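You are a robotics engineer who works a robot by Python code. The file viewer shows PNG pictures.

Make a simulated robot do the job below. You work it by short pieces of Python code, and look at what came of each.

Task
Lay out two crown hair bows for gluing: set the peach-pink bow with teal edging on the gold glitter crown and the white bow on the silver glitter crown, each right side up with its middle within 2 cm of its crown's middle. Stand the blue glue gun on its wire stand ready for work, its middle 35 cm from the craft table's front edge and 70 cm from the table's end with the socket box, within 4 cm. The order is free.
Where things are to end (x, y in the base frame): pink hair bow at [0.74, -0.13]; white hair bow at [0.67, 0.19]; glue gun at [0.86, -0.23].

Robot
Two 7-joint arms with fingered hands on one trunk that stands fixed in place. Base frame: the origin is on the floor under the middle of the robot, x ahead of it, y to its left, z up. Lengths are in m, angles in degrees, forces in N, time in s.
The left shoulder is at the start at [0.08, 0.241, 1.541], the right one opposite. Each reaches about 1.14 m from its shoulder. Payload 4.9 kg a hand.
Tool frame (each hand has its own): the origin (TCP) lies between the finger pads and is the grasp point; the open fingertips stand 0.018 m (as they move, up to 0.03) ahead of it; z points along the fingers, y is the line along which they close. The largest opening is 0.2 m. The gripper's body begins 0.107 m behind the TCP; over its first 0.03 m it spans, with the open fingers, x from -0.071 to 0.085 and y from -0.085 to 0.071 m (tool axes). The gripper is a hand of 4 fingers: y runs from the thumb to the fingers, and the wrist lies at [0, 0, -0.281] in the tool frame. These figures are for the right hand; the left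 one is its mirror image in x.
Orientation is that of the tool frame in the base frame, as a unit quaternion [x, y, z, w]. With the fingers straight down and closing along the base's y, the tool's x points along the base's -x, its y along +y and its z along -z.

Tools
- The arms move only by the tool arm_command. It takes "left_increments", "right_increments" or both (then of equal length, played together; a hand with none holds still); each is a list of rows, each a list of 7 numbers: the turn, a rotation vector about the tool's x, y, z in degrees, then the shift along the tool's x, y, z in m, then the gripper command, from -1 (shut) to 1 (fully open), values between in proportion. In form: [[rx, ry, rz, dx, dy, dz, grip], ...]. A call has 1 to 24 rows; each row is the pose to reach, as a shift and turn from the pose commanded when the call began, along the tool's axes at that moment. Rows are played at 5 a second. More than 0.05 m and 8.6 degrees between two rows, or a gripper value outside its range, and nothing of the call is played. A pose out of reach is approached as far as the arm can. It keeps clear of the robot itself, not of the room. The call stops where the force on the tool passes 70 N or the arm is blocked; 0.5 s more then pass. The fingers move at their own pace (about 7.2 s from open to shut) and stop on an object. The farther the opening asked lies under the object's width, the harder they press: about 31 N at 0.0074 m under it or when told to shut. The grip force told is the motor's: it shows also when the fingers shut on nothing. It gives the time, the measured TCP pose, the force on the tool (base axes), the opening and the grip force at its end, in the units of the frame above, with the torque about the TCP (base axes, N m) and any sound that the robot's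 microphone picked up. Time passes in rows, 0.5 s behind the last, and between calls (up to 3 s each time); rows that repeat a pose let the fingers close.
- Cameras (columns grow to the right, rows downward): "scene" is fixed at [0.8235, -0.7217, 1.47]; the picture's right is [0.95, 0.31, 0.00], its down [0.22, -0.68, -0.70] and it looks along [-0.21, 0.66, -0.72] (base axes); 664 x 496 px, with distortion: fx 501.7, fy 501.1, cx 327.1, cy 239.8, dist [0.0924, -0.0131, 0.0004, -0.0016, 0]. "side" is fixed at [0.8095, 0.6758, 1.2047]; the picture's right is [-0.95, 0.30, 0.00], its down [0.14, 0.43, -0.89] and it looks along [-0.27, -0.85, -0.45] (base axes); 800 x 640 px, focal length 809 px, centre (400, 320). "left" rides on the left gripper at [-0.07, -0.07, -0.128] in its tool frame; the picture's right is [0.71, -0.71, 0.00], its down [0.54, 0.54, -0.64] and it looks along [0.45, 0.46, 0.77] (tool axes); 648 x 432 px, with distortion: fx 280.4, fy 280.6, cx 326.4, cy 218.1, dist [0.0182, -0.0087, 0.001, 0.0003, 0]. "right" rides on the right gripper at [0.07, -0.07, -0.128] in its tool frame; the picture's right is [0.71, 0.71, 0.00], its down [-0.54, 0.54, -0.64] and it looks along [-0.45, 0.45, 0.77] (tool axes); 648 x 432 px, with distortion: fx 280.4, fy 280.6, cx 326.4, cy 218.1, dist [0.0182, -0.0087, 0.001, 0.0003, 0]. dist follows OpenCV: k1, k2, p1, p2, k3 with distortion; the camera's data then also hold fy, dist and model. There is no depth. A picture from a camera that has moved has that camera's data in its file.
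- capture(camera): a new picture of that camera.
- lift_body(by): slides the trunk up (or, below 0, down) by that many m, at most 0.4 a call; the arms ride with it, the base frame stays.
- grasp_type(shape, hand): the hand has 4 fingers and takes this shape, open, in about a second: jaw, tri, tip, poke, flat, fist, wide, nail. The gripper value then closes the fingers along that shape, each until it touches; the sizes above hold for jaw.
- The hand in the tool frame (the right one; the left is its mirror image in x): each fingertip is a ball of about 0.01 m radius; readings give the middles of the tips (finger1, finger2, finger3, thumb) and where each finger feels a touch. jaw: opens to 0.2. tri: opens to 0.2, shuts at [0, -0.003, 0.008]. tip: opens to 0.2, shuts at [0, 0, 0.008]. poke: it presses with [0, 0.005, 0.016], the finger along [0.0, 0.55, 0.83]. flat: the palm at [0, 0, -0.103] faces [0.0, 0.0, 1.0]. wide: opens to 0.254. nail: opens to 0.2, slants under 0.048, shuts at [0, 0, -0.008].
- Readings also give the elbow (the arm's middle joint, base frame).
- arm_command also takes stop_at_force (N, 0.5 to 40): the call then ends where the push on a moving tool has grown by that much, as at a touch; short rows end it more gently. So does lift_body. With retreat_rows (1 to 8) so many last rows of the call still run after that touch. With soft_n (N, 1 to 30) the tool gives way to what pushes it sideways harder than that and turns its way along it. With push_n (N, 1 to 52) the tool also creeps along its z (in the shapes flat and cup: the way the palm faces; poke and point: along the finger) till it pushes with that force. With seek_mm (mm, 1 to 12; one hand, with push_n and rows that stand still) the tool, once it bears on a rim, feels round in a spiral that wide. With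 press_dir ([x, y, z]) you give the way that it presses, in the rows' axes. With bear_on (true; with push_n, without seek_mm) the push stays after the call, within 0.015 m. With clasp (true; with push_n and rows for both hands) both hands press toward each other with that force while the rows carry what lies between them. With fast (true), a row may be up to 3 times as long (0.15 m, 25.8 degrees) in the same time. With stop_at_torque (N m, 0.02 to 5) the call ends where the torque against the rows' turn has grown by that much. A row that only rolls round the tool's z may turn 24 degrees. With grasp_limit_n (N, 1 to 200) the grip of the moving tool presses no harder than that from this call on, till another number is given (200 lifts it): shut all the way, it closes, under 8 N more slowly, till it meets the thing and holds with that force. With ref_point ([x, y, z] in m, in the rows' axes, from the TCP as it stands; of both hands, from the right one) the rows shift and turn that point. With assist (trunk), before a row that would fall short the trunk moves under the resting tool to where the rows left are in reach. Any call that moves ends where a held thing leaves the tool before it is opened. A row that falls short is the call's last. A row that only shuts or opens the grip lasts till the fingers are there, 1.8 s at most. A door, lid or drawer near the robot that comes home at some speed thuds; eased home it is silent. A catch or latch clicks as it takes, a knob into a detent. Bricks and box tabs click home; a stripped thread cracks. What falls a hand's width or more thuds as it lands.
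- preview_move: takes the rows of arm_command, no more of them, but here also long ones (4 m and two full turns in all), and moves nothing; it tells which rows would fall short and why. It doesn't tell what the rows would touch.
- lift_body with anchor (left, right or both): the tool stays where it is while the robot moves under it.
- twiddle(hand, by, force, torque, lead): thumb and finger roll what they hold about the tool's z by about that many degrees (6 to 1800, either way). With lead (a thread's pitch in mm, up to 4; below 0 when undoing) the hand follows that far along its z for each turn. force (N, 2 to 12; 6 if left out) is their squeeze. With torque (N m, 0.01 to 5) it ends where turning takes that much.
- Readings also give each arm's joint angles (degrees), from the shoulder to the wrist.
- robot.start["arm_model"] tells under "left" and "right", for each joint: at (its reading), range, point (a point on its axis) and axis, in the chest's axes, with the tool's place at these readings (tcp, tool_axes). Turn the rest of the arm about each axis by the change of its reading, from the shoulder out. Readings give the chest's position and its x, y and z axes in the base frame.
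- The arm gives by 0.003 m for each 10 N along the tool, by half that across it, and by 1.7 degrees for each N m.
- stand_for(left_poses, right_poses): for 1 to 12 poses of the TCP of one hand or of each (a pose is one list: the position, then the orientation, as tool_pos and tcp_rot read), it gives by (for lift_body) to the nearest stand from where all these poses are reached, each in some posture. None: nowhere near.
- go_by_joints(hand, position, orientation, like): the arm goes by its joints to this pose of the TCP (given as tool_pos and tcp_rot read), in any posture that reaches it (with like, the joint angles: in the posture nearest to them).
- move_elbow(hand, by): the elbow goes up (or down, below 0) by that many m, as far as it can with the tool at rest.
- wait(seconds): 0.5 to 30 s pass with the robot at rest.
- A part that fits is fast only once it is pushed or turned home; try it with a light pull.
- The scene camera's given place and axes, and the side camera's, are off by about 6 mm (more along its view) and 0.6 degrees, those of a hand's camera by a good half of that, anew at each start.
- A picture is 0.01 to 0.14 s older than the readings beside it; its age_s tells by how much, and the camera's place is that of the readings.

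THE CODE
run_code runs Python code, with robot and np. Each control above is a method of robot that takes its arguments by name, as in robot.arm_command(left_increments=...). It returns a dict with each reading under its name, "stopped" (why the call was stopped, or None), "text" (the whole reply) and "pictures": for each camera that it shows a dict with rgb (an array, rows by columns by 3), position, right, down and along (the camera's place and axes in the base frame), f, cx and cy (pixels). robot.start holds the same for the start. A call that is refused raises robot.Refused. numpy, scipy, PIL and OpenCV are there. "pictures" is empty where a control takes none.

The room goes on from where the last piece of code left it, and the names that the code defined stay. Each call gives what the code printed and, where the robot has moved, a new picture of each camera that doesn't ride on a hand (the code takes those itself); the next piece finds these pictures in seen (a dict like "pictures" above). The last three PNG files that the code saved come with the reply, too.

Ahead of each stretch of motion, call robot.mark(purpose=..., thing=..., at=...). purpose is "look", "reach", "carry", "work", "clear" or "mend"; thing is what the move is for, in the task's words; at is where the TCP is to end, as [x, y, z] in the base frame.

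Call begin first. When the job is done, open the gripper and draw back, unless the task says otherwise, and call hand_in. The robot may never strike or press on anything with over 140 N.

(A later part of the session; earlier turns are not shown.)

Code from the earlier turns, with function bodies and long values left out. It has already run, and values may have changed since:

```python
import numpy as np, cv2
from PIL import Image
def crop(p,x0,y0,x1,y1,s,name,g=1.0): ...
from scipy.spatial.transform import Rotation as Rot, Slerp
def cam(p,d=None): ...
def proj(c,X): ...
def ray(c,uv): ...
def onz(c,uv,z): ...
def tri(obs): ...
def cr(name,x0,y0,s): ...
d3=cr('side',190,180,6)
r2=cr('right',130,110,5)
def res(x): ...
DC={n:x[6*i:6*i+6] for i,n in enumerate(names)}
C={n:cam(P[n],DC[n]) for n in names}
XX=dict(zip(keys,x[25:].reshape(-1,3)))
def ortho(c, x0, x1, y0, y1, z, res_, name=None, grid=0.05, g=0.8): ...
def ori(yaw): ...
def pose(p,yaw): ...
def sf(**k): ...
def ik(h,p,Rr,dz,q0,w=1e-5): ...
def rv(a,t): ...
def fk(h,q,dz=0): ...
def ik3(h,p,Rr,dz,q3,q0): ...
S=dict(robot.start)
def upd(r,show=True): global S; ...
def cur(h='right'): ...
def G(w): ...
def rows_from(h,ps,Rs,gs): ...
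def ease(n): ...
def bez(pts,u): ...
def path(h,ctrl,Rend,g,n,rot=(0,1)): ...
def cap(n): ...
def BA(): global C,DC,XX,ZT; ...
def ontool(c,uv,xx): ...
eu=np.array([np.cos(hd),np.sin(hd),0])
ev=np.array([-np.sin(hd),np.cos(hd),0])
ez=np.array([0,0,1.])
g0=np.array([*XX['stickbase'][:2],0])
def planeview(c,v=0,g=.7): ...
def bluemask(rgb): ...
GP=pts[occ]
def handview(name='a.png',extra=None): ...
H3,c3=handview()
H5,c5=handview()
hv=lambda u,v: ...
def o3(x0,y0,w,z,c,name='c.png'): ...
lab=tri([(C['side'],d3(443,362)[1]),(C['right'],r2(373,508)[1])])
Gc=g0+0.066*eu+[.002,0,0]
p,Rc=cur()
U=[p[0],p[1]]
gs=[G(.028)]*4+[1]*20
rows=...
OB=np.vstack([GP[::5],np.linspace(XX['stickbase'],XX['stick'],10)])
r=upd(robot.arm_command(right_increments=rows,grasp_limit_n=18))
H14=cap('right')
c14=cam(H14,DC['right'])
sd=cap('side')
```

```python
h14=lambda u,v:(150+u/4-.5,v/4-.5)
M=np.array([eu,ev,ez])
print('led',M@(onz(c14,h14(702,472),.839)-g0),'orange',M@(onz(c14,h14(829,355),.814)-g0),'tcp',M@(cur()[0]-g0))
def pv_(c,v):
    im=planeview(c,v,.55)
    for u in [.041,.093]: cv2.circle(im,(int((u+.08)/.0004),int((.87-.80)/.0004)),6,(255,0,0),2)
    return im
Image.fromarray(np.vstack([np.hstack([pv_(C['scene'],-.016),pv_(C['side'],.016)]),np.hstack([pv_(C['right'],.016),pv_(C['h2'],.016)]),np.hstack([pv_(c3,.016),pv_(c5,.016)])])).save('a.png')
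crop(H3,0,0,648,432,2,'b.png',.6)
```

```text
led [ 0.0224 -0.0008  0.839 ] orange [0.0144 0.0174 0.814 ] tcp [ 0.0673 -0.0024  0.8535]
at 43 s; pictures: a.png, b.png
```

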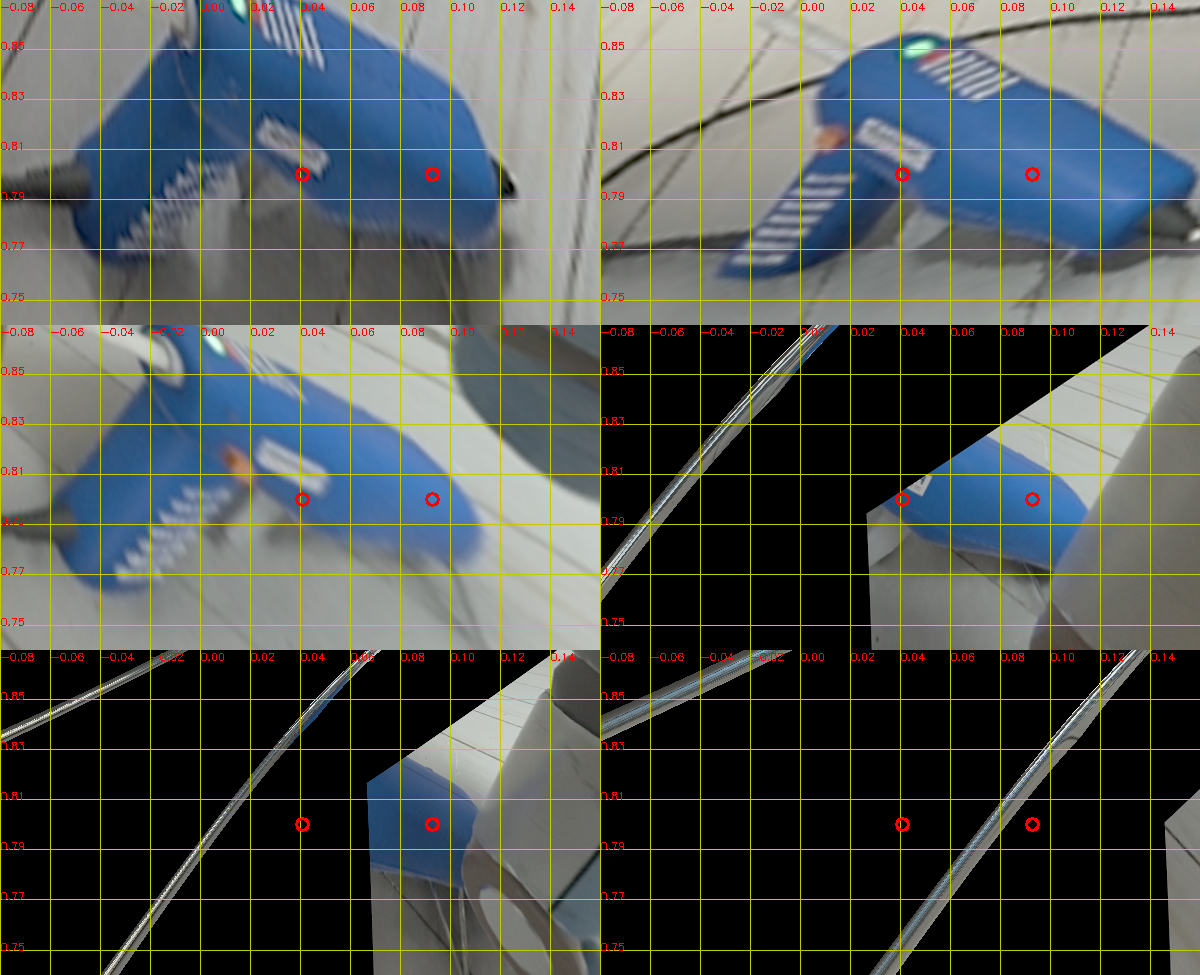

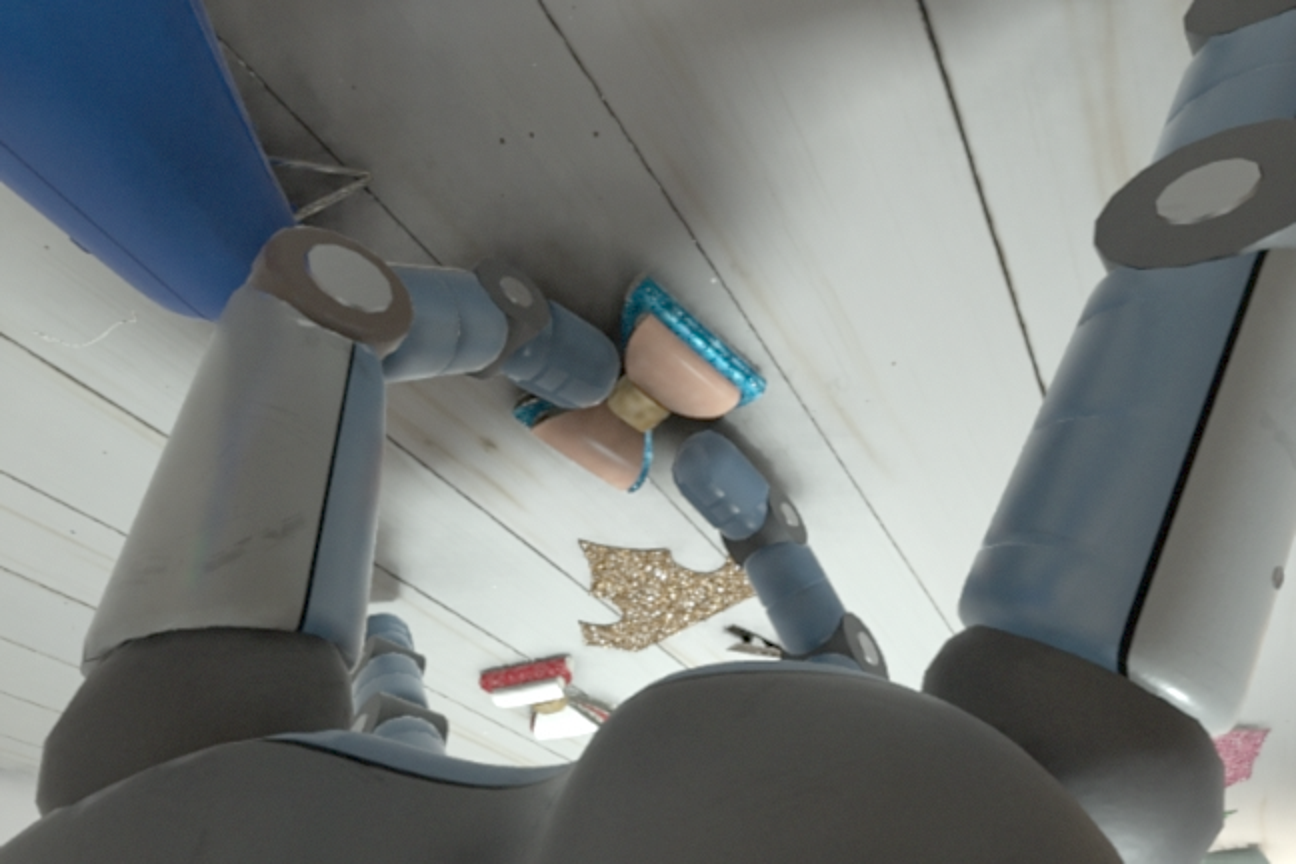

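```python
def gori(tilt,dyaw=0): return Rot.from_euler('z',dyaw,degrees=True)*Rot.from_rotvec(ev*np.radians(tilt))*ori(4.3)
Gp=g0+0.0675*eu-0.0015*ev+[0,0,0.8055];print(Gp,gori(8).apply([0,0,1]))
for tilt,dy in [(0,0),(5,0),(8,0),(8,15),(8,25),(10,25),(12,28)]:
    e2=Rot.from_euler('z',dy,degrees=True).apply(eu);Tp=np.array([.857,-.229,.8055])+0.0225*e2
    rr=rows_from('right',[Gp,Gp+[0,0,.025],Tp+[0,0,.025],Tp-[0,0,.003]],[gori(tilt)]*2+[gori(tilt,dy)]*2,[0]*4)
    q,e=ik3('right',Tp,gori(tilt,dy),-.16,-10,np.array([0,50,0,40,0,-90,-100]))
    print(tilt,dy,q.round(0),robot.preview_move(right_increments=rr)['text'].split('\n')[0])
```

```text
[ 0.7011 -0.3488  0.8055] [-0.0908 -0.1055 -0.9903]
0 0 [  1.  54. -10.  34.   8. -87. -90.] every row is in reach
5 0 [ -2.  62. -10.  17.   5. -82. -89.] every row is in reach
8 0 [ -3.  65. -10.  11.   4. -81. -88.] right hand would fall short: row 4 (row 4: the arm is stretched; short by 0.015 m and 0.0 degrees; the last pose is in reach with the trunk moved by -0.05 m; with assist the robot looks for a place from which the rows are in reach)
8 15 [  -3.   60.  -10.   20.    2.  -85. -102.] every row is in reach
8 25 [  -3.   55.  -10.   30.    1.  -88. -111.] every row is in reach
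10 25 [  -3.   57.  -10.   27.   -1.  -87. -111.] every row is in reach
12 28 [  -4.   57.  -10.   26.   -3.  -87. -113.] every row is in reach
at 43 s; pictures: scene, side
```

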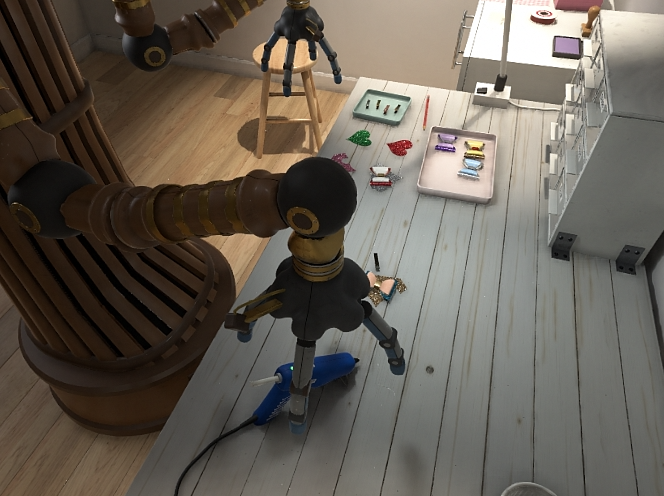

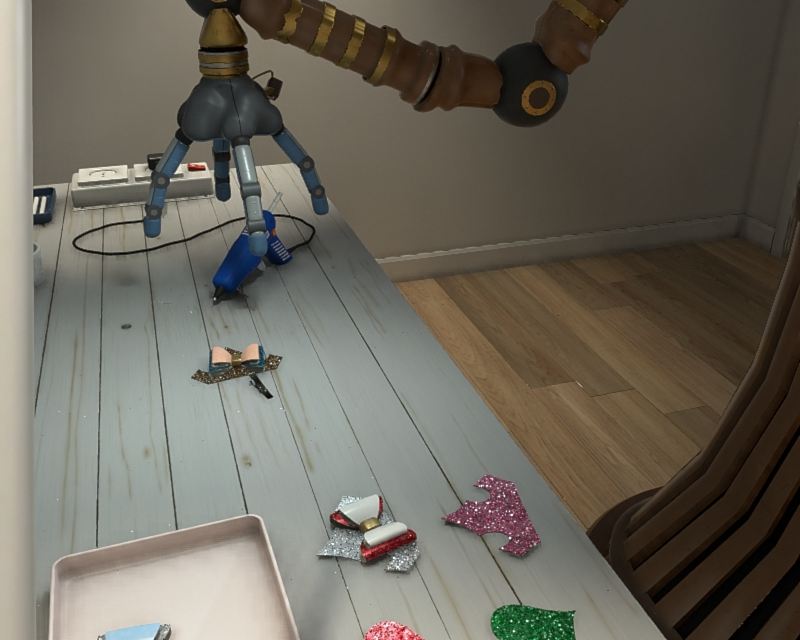

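```python
Gp=g0+0.068*eu-0.0015*ev+[0,0,0.8055]
rows=path('right',[Gp],gori(8),G(.085),10)
r=upd(robot.arm_command(right_increments=rows))
def gunview():
    H=cap('right');crop(H,150,40,500,340,3,'a.png',0.6)
    crop(cap('side'),60,170,340,380,5,'b.png',.6);crop(cap('scene'),220,270,480,450,5,'c.png',.6);return H
H15=gunview()
```

```text
t: 45.5
right_tool_pos: [0.7014, -0.3495, 0.8064]
right_tcp_rot: [-0.038, 0.997, -0.05, -0.047]
right_force: [0.2, -0.1, -0.8]
right_wrist_torque: [-0.01, -0.01, 0.01]
right_grip_width: 0.0807
right_finger_force: 0.0
right_shape: jaw
right_fingertips: [[0.0452, 0.0001, 0.0072], [-0.0002, 0.0444, 0.0064], [-0.0449, 0.0, 0.006], [-0.0001, -0.0501, 0.0069]]
right_joint angles: [19.8, 28.1, -19.0, 80.2, 2.9, -111.5, -96.6]
right_elbow: [0.3159, -0.3115, 1.0053]
right joints allow a turn about the tool's z of: [290.0, -110.0]
trunk travel left (down, up): [-0.399, 0.441]
chest position: [0.0059, 0.0003, 1.3808]
at 45 s; pictures: scene, side, a.png, b.png, c.png
```

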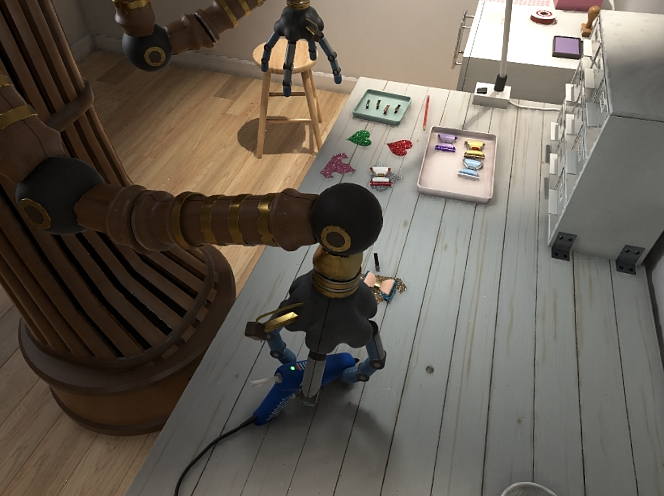

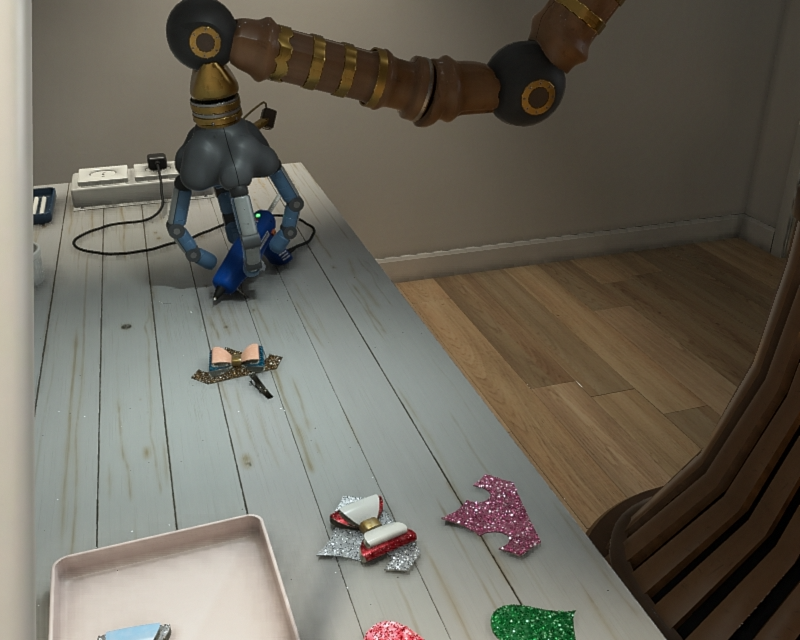

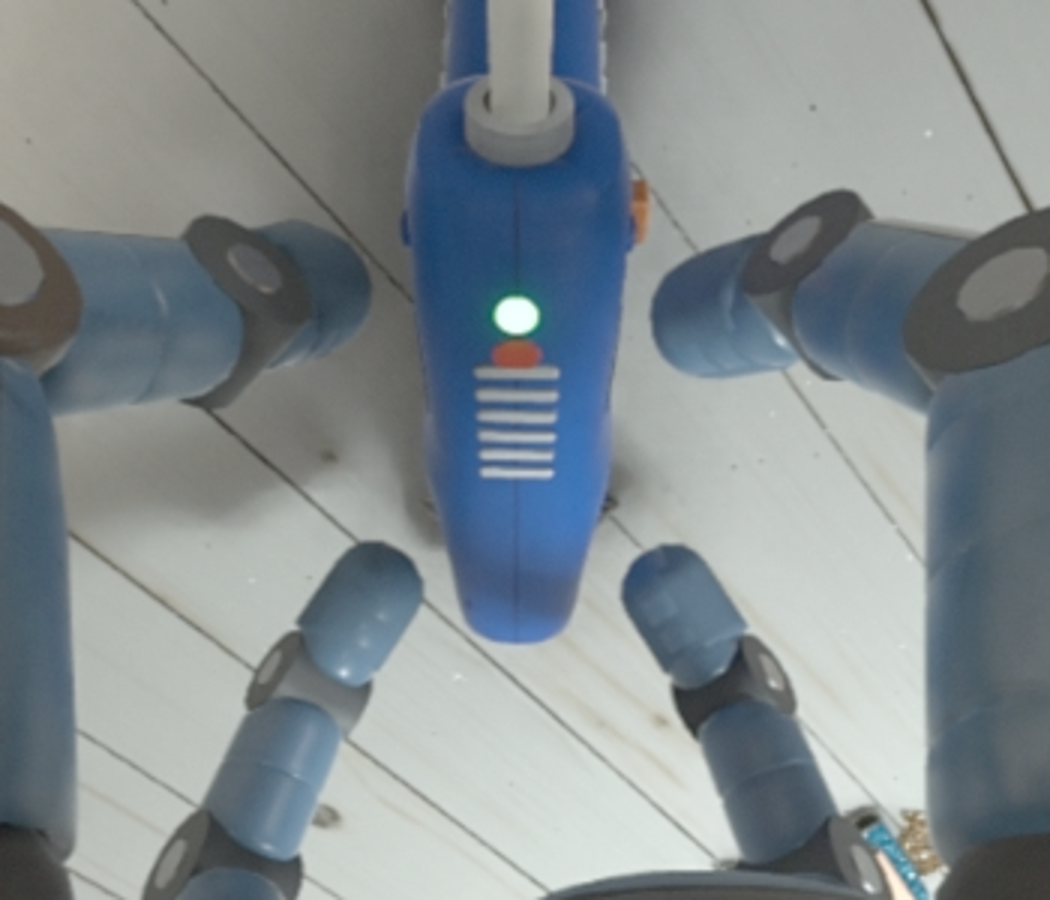

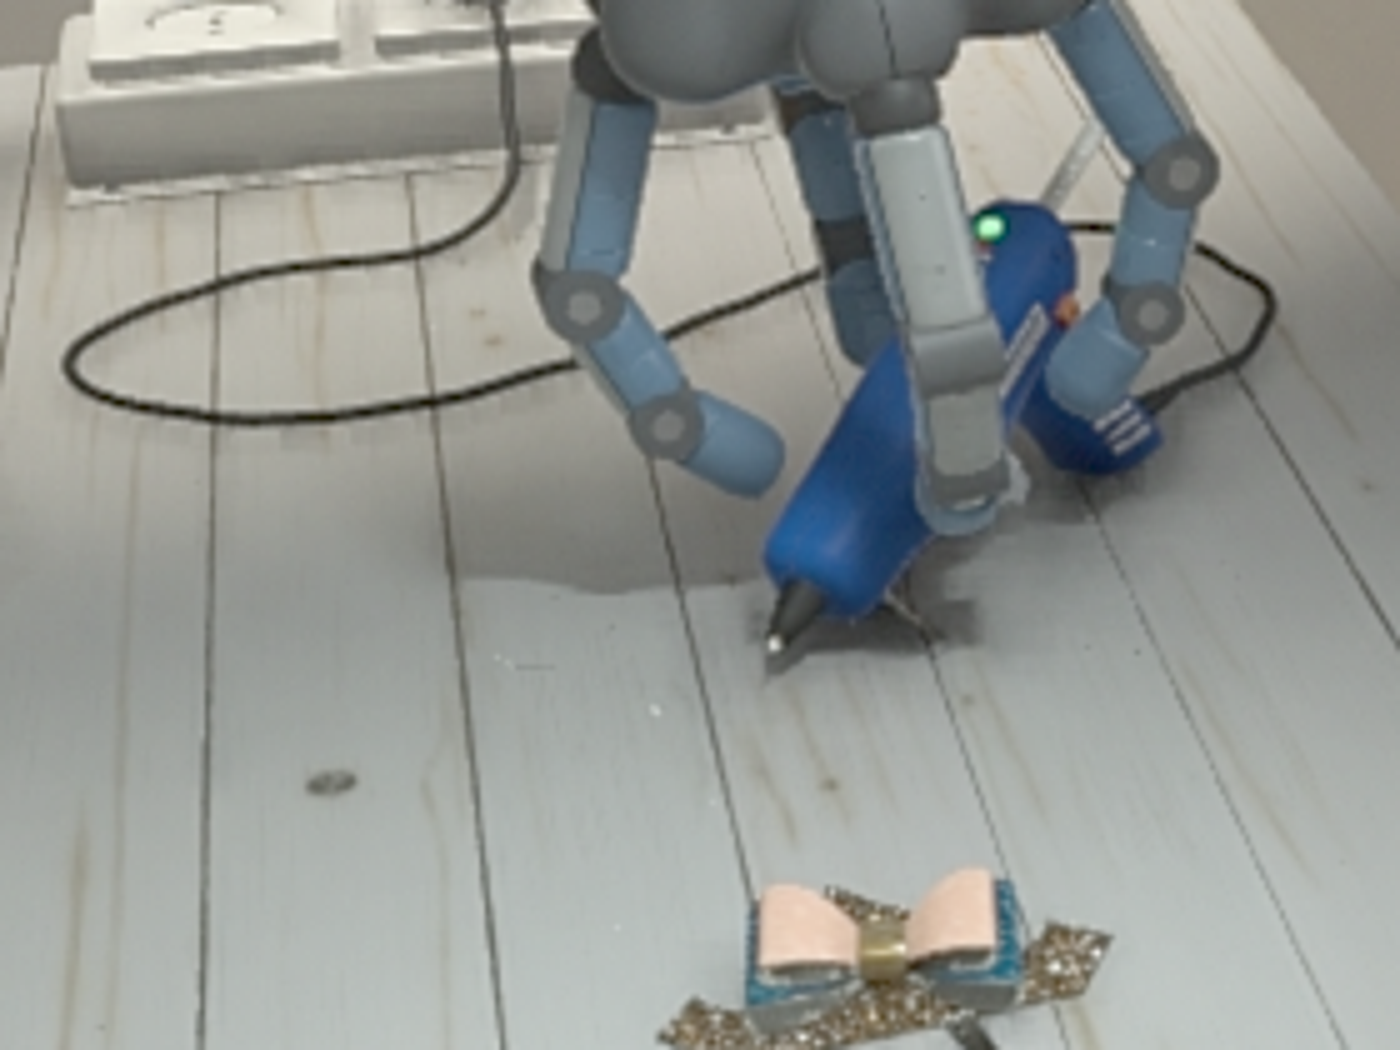

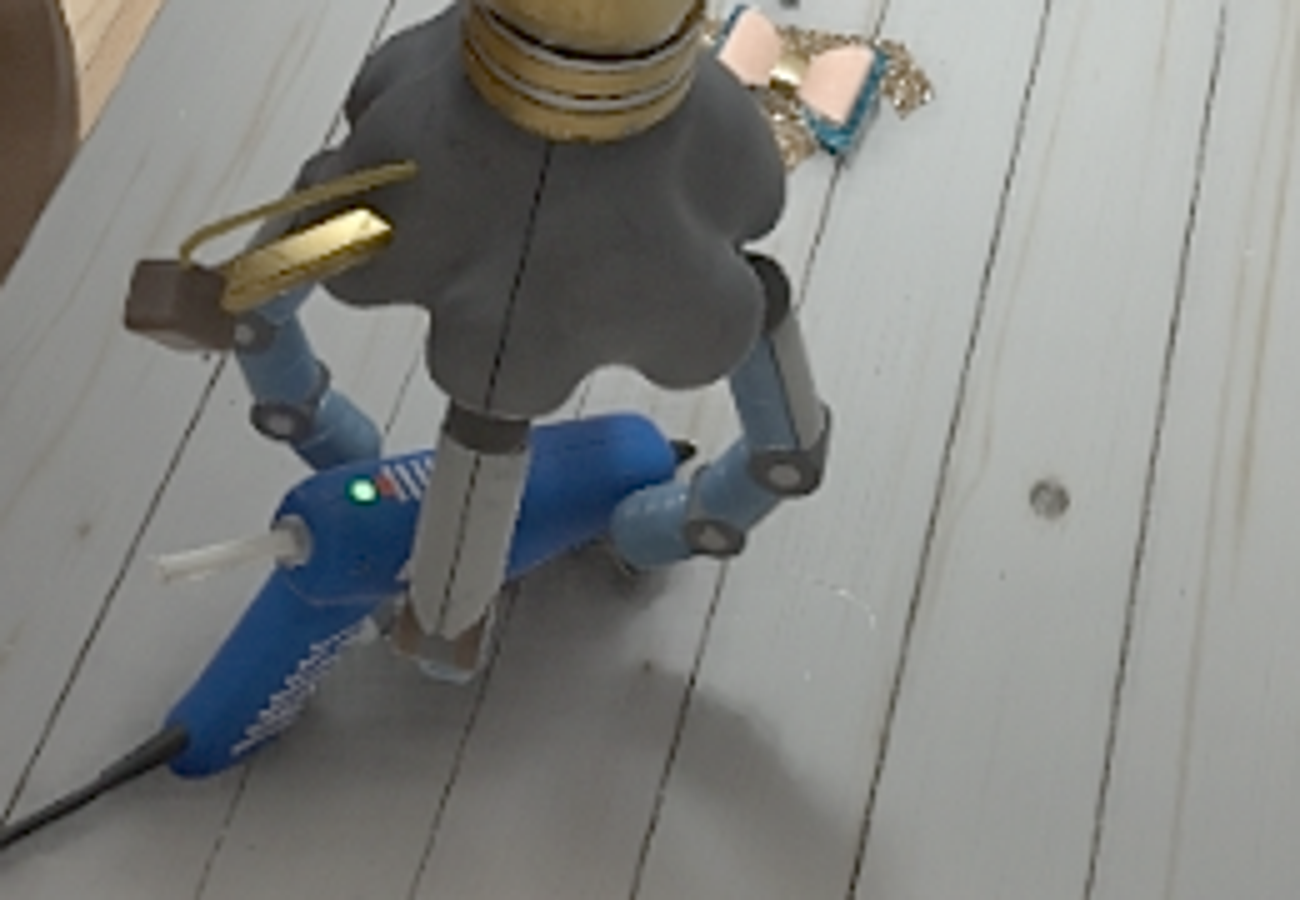

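```python
r=upd(robot.arm_command(right_increments=[[0,0,0,0,0,0,-1]],grasp_limit_n=18))
H16=gunview()
```

```text
t: 47.8
right_tool_pos: [0.7014, -0.3495, 0.8064]
right_tcp_rot: [-0.038, 0.997, -0.048, -0.046]
right_force: [0.5, 0.0, 0.1]
right_mean force: [0.13, 0.09, 0.19]
right_wrist_torque: [0.08, -0.04, -0.03]
right_grip_width: 0.052
right_finger_force: 18.0
right_shape: jaw
right_fingertips: [[0.0301, 0.003, 0.0064], [0.0022, 0.0282, 0.0056], [-0.0302, -0.0024, 0.0063], [0.0004, -0.0335, 0.0067]]
right_touch: [[0.0257, -0.0021, 0.0074], [-0.002, 0.0242, 0.0093], [-0.0241, 0.0017, 0.0092], [0.0049, -0.0292, 0.0064]]
right_joint angles: [19.9, 28.1, -19.0, 80.3, 3.0, -111.5, -96.7]
right_elbow: [0.3167, -0.3141, 1.0046]
right joints allow a turn about the tool's z of: [290.0, -110.0]
trunk travel left (down, up): [-0.399, 0.441]
chest position: [0.0059, 0.0003, 1.3808]
at 48 s; pictures: scene, side, a.png, b.png, c.png
```

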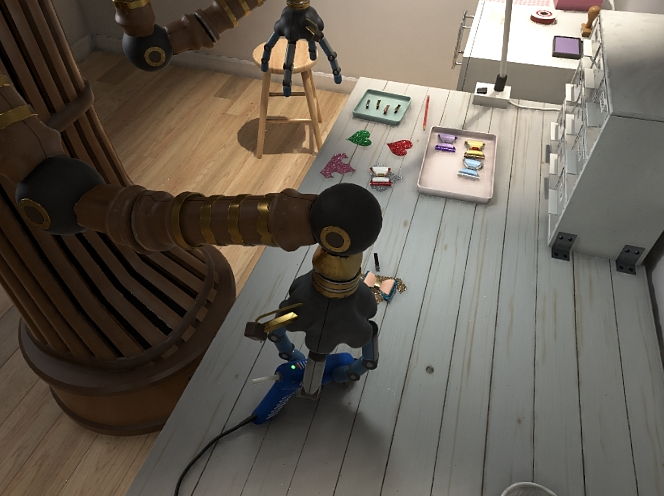

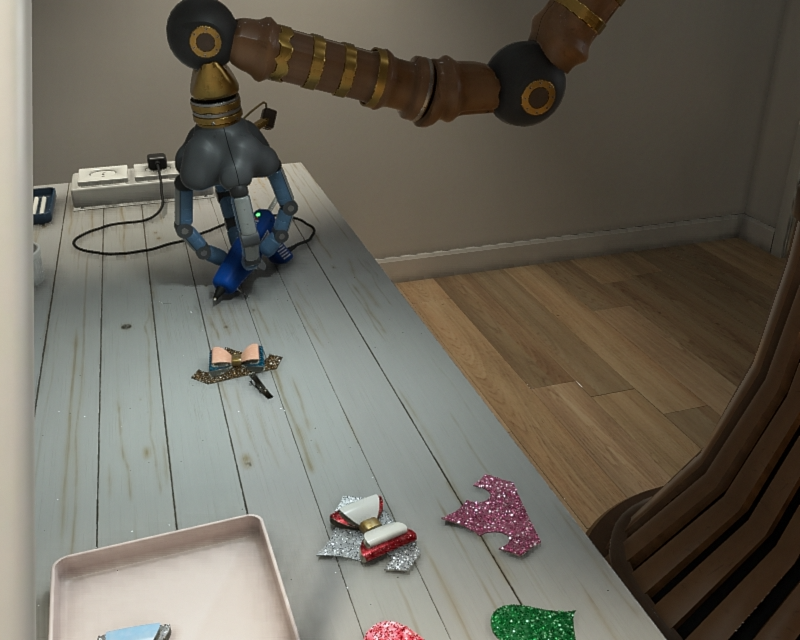

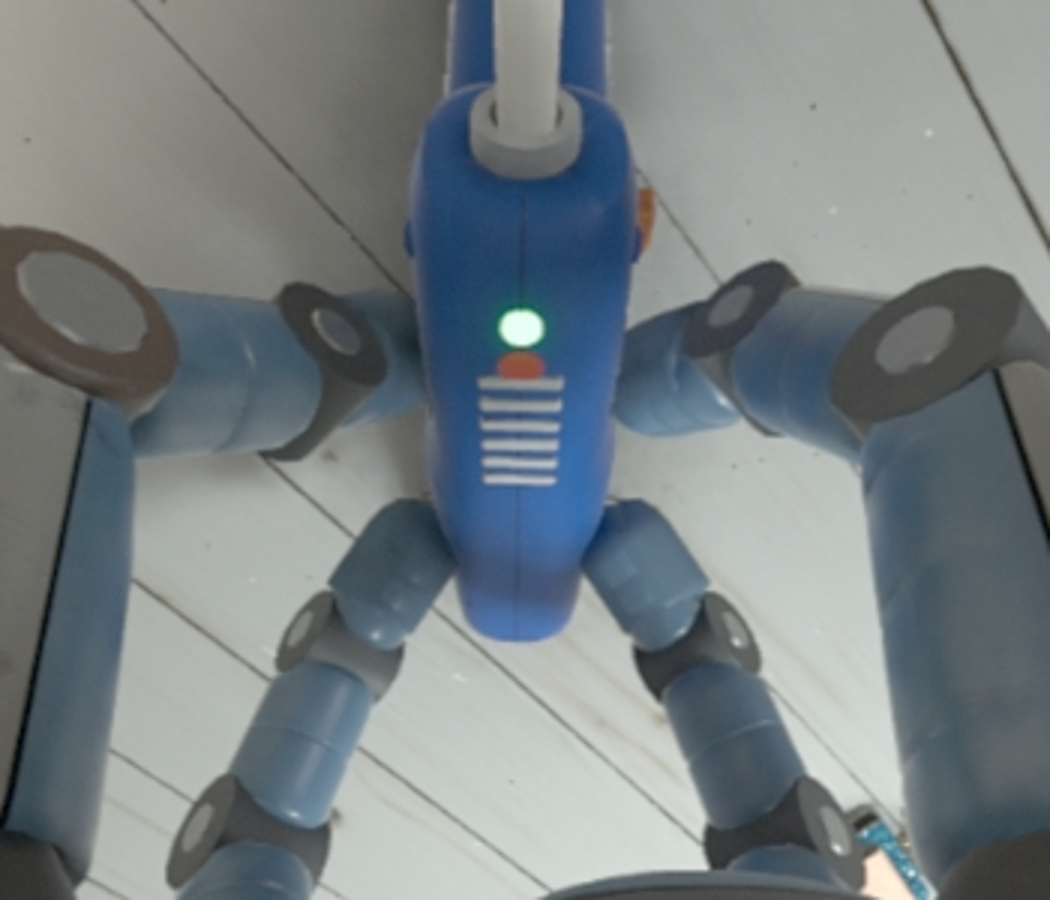

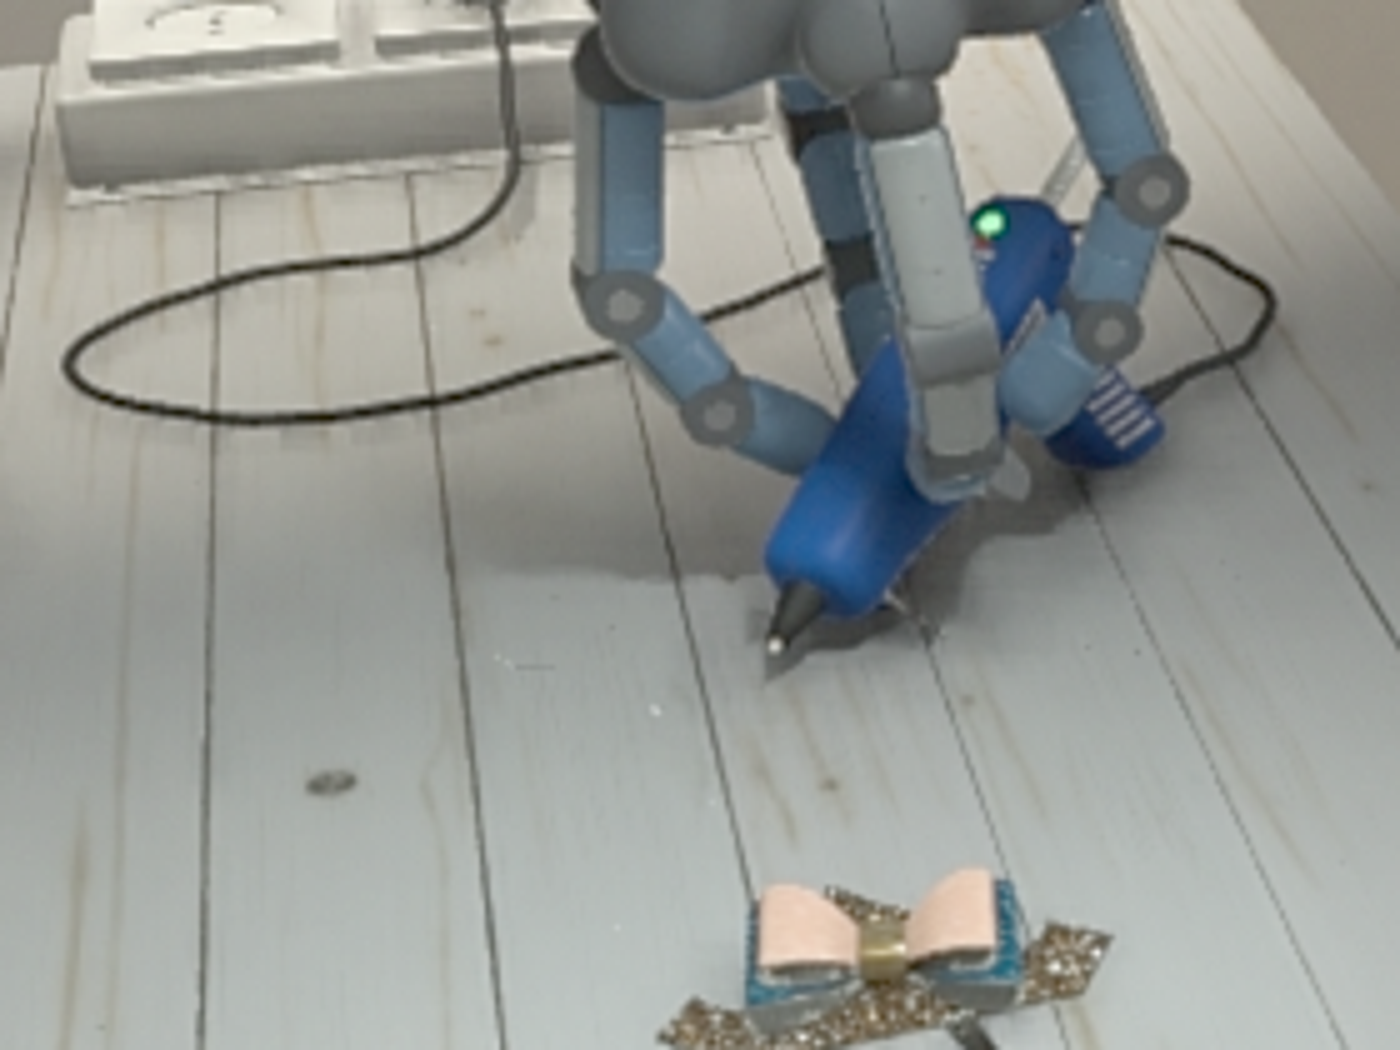

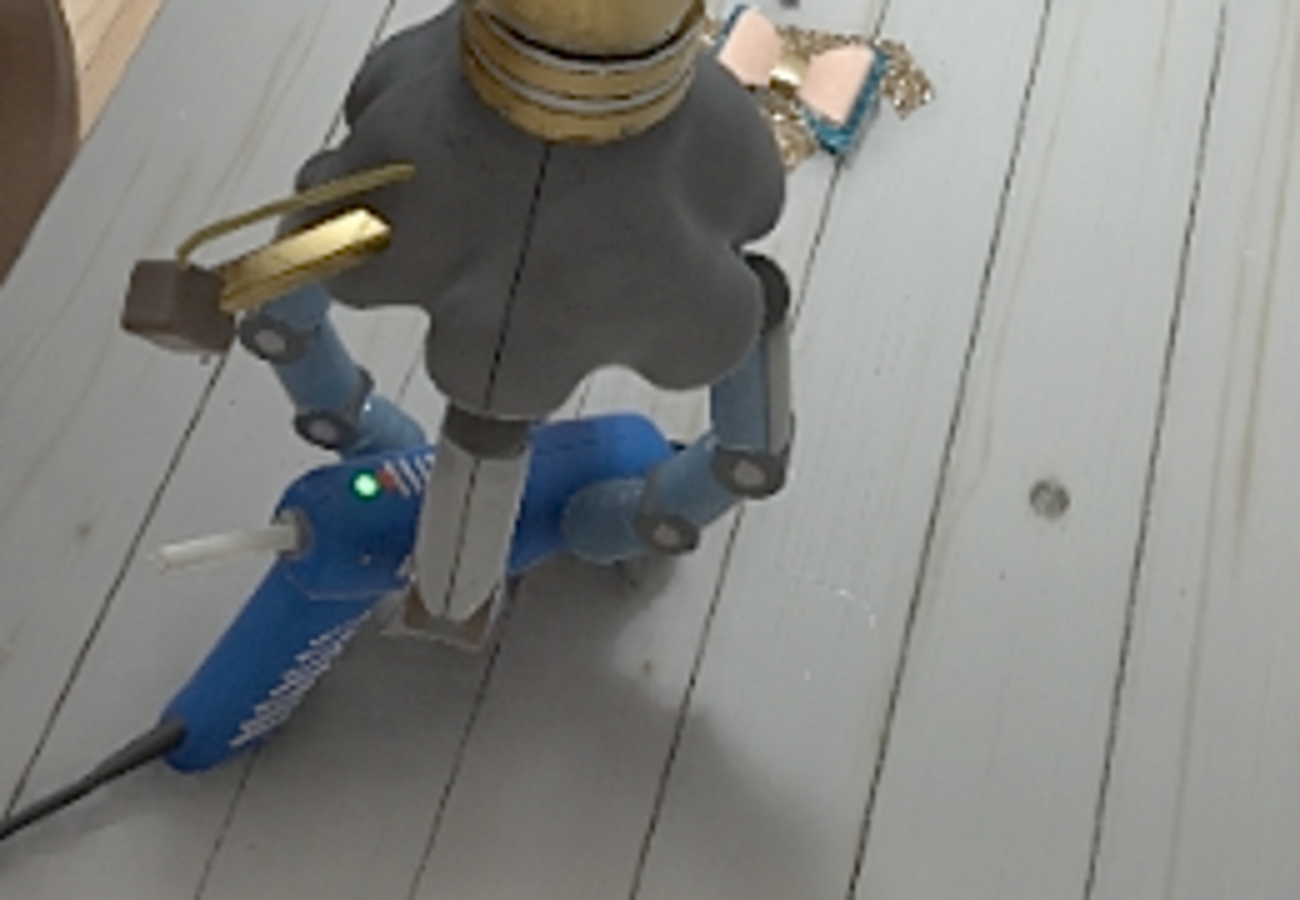

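```python
robot.mark(purpose='carry',thing='blue glue gun',at=[0.8665,-0.2045,0.806])
p,_=cur();U=[p[0],p[1]];Q=[.8665,-.2045]
rows=path('right',[U+[.825],U+[.84],Q+[.845],Q+[.82]],gori(7,22),-1,20,rot=(.08,.95))
pv=robot.preview_move(right_increments=rows+rows_from('right',[Q+[.802]],[gori(7,22)],[-1]))['text'];print(pv)
if pv.startswith('every row'):
    r=upd(robot.arm_command(right_increments=rows))
H17=cap('right');crop(H17,150,40,500,340,3,'a.png',0.6)
crop(cap('side'),40,200,320,420,5,'b.png',.6)
```

```text
every row is in reach
right fingertips at the last pose, as now bent (base frame): [[0.837, -0.215, 0.799], [0.851, -0.179, 0.794], [0.895, -0.192, 0.793], [0.881, -0.234, 0.798]]
t: 52.7
right_tool_pos: [0.8669, -0.2024, 0.8198]
right_tcp_rot: [-0.224, 0.972, -0.054, -0.034]
right_force: [-0.4, 0.2, -2.1]
right_wrist_torque: [0.04, 0.01, -0.02]
right_grip_width: 0.0521
right_finger_force: 18.1
right_shape: jaw
right_fingertips: [[0.0323, 0.0016, 0.0072], [0.0022, 0.0282, 0.0056], [-0.0309, -0.0005, 0.0064], [0.0004, -0.0349, 0.0072]]
right_touch: [[0.0266, -0.0036, 0.0068], [-0.0018, 0.0242, 0.0088], [-0.0244, 0.003, 0.0084], [0.0038, -0.0306, 0.0048]]
right_joint angles: [1.4, 55.0, -21.8, 34.6, 11.3, -91.2, -105.2]
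right_elbow: [0.4707, -0.2354, 1.1571]
right joints allow a turn about the tool's z of: [290.0, -70.0]
trunk travel left (down, up): [-0.399, 0.441]
chest position: [0.0051, 0.0011, 1.3813]
at 53 s; pictures: scene, side, a.png, b.png
```

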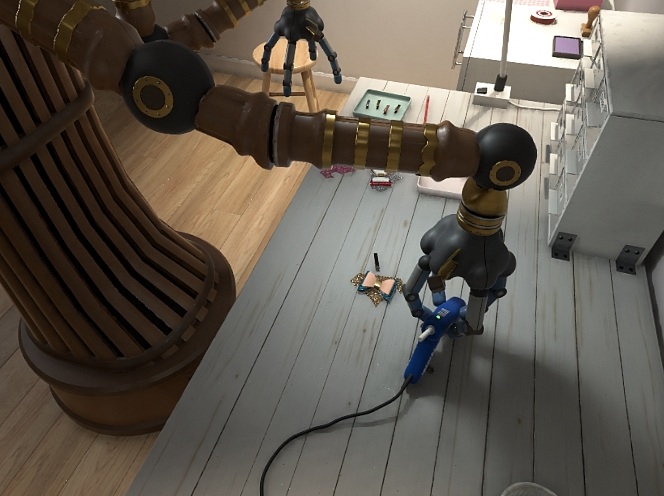

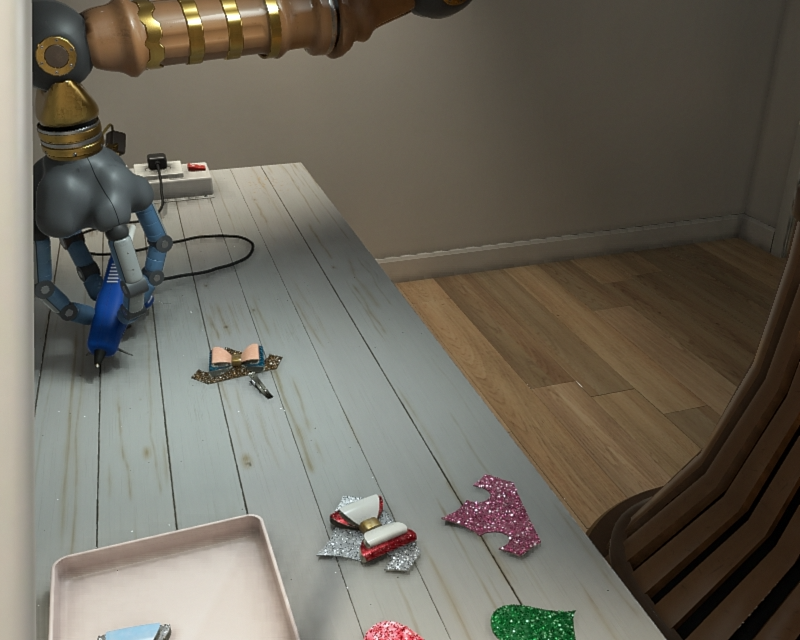

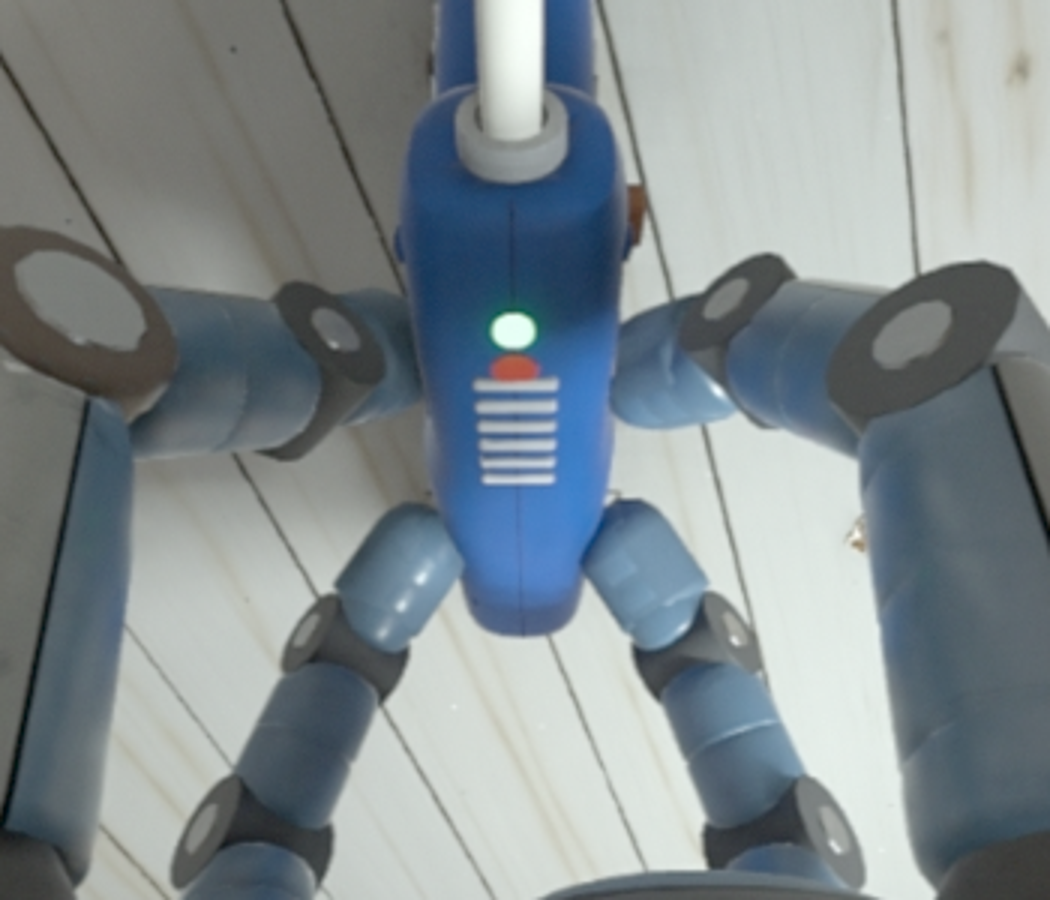

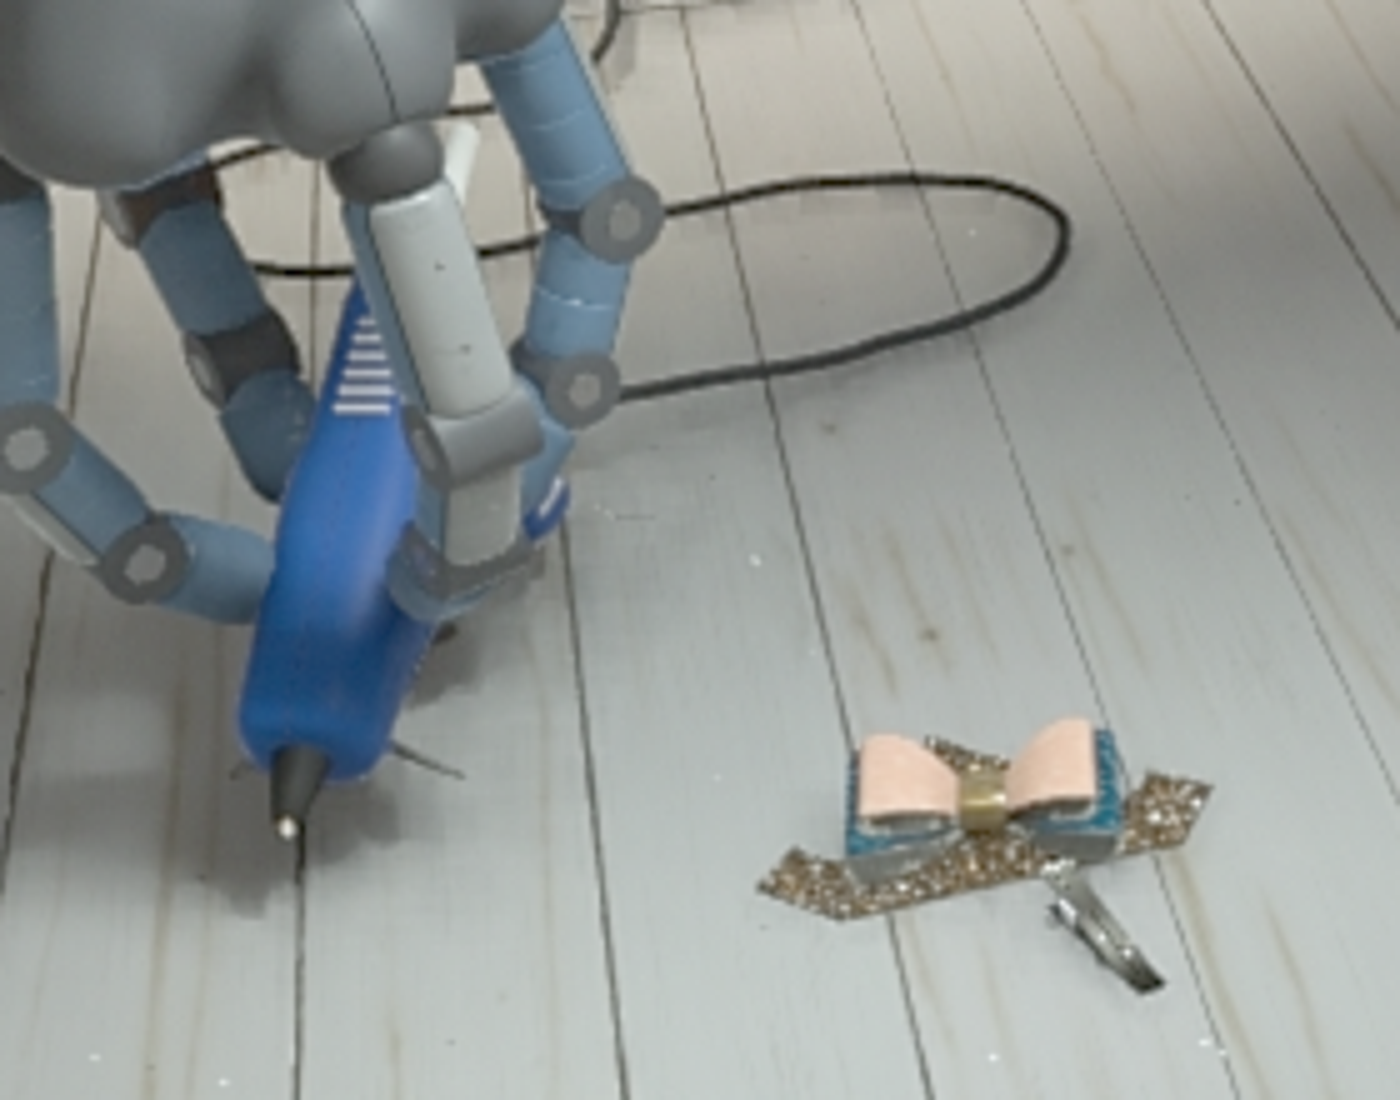

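```python
p,Rc=cur()
zs=[.816,.812,.809,.8075,.8065,.8055,.8048,.804]
rows=rows_from('right',[[p[0],p[1]-.001,z] for z in zs],[Rc]*8,[-1]*8)
r=upd(robot.arm_command(right_increments=rows,stop_at_force=3))
H18=cap('right');crop(H18,150,40,500,340,3,'a.png',0.6)
crop(cap('side'),40,270,200,400,8,'b.png',.6);crop(cap('scene'),370,280,500,420,8,'c.png',.6)
```

```text
t: 55.0
right_tool_pos: [0.8668, -0.2044, 0.806]
right_tcp_rot: [-0.226, 0.972, -0.053, -0.034]
right_force: [-0.2, 0.3, -1.0]
right_wrist_torque: [0.04, 0.0, -0.01]
right_grip_width: 0.0519
right_finger_force: 17.4
right_shape: jaw
right_fingertips: [[0.0323, 0.0016, 0.0072], [0.0015, 0.0287, 0.0056], [-0.0307, -0.0018, 0.0062], [0.0004, -0.0349, 0.0072]]
right_touch: [[0.0275, -0.0028, 0.007], [-0.0018, 0.0239, 0.0094], [-0.0266, 0.0037, 0.0084], [0.0037, -0.03, 0.0057]]
right_joint angles: [0.9, 55.5, -21.7, 31.8, 11.4, -88.9, -105.4]
right_elbow: [0.4708, -0.233, 1.1594]
right joints allow a turn about the tool's z of: [290.0, -70.0]
trunk travel left (down, up): [-0.4, 0.44]
chest position: [0.0051, 0.0011, 1.3813]
stopped in row 8 (right hand): the force on the tool changed by as much as was asked; the commanded pose now lies on the row's line, as far along as the tool got
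at 55 s; pictures: scene, side, a.png, b.png, c.png
```

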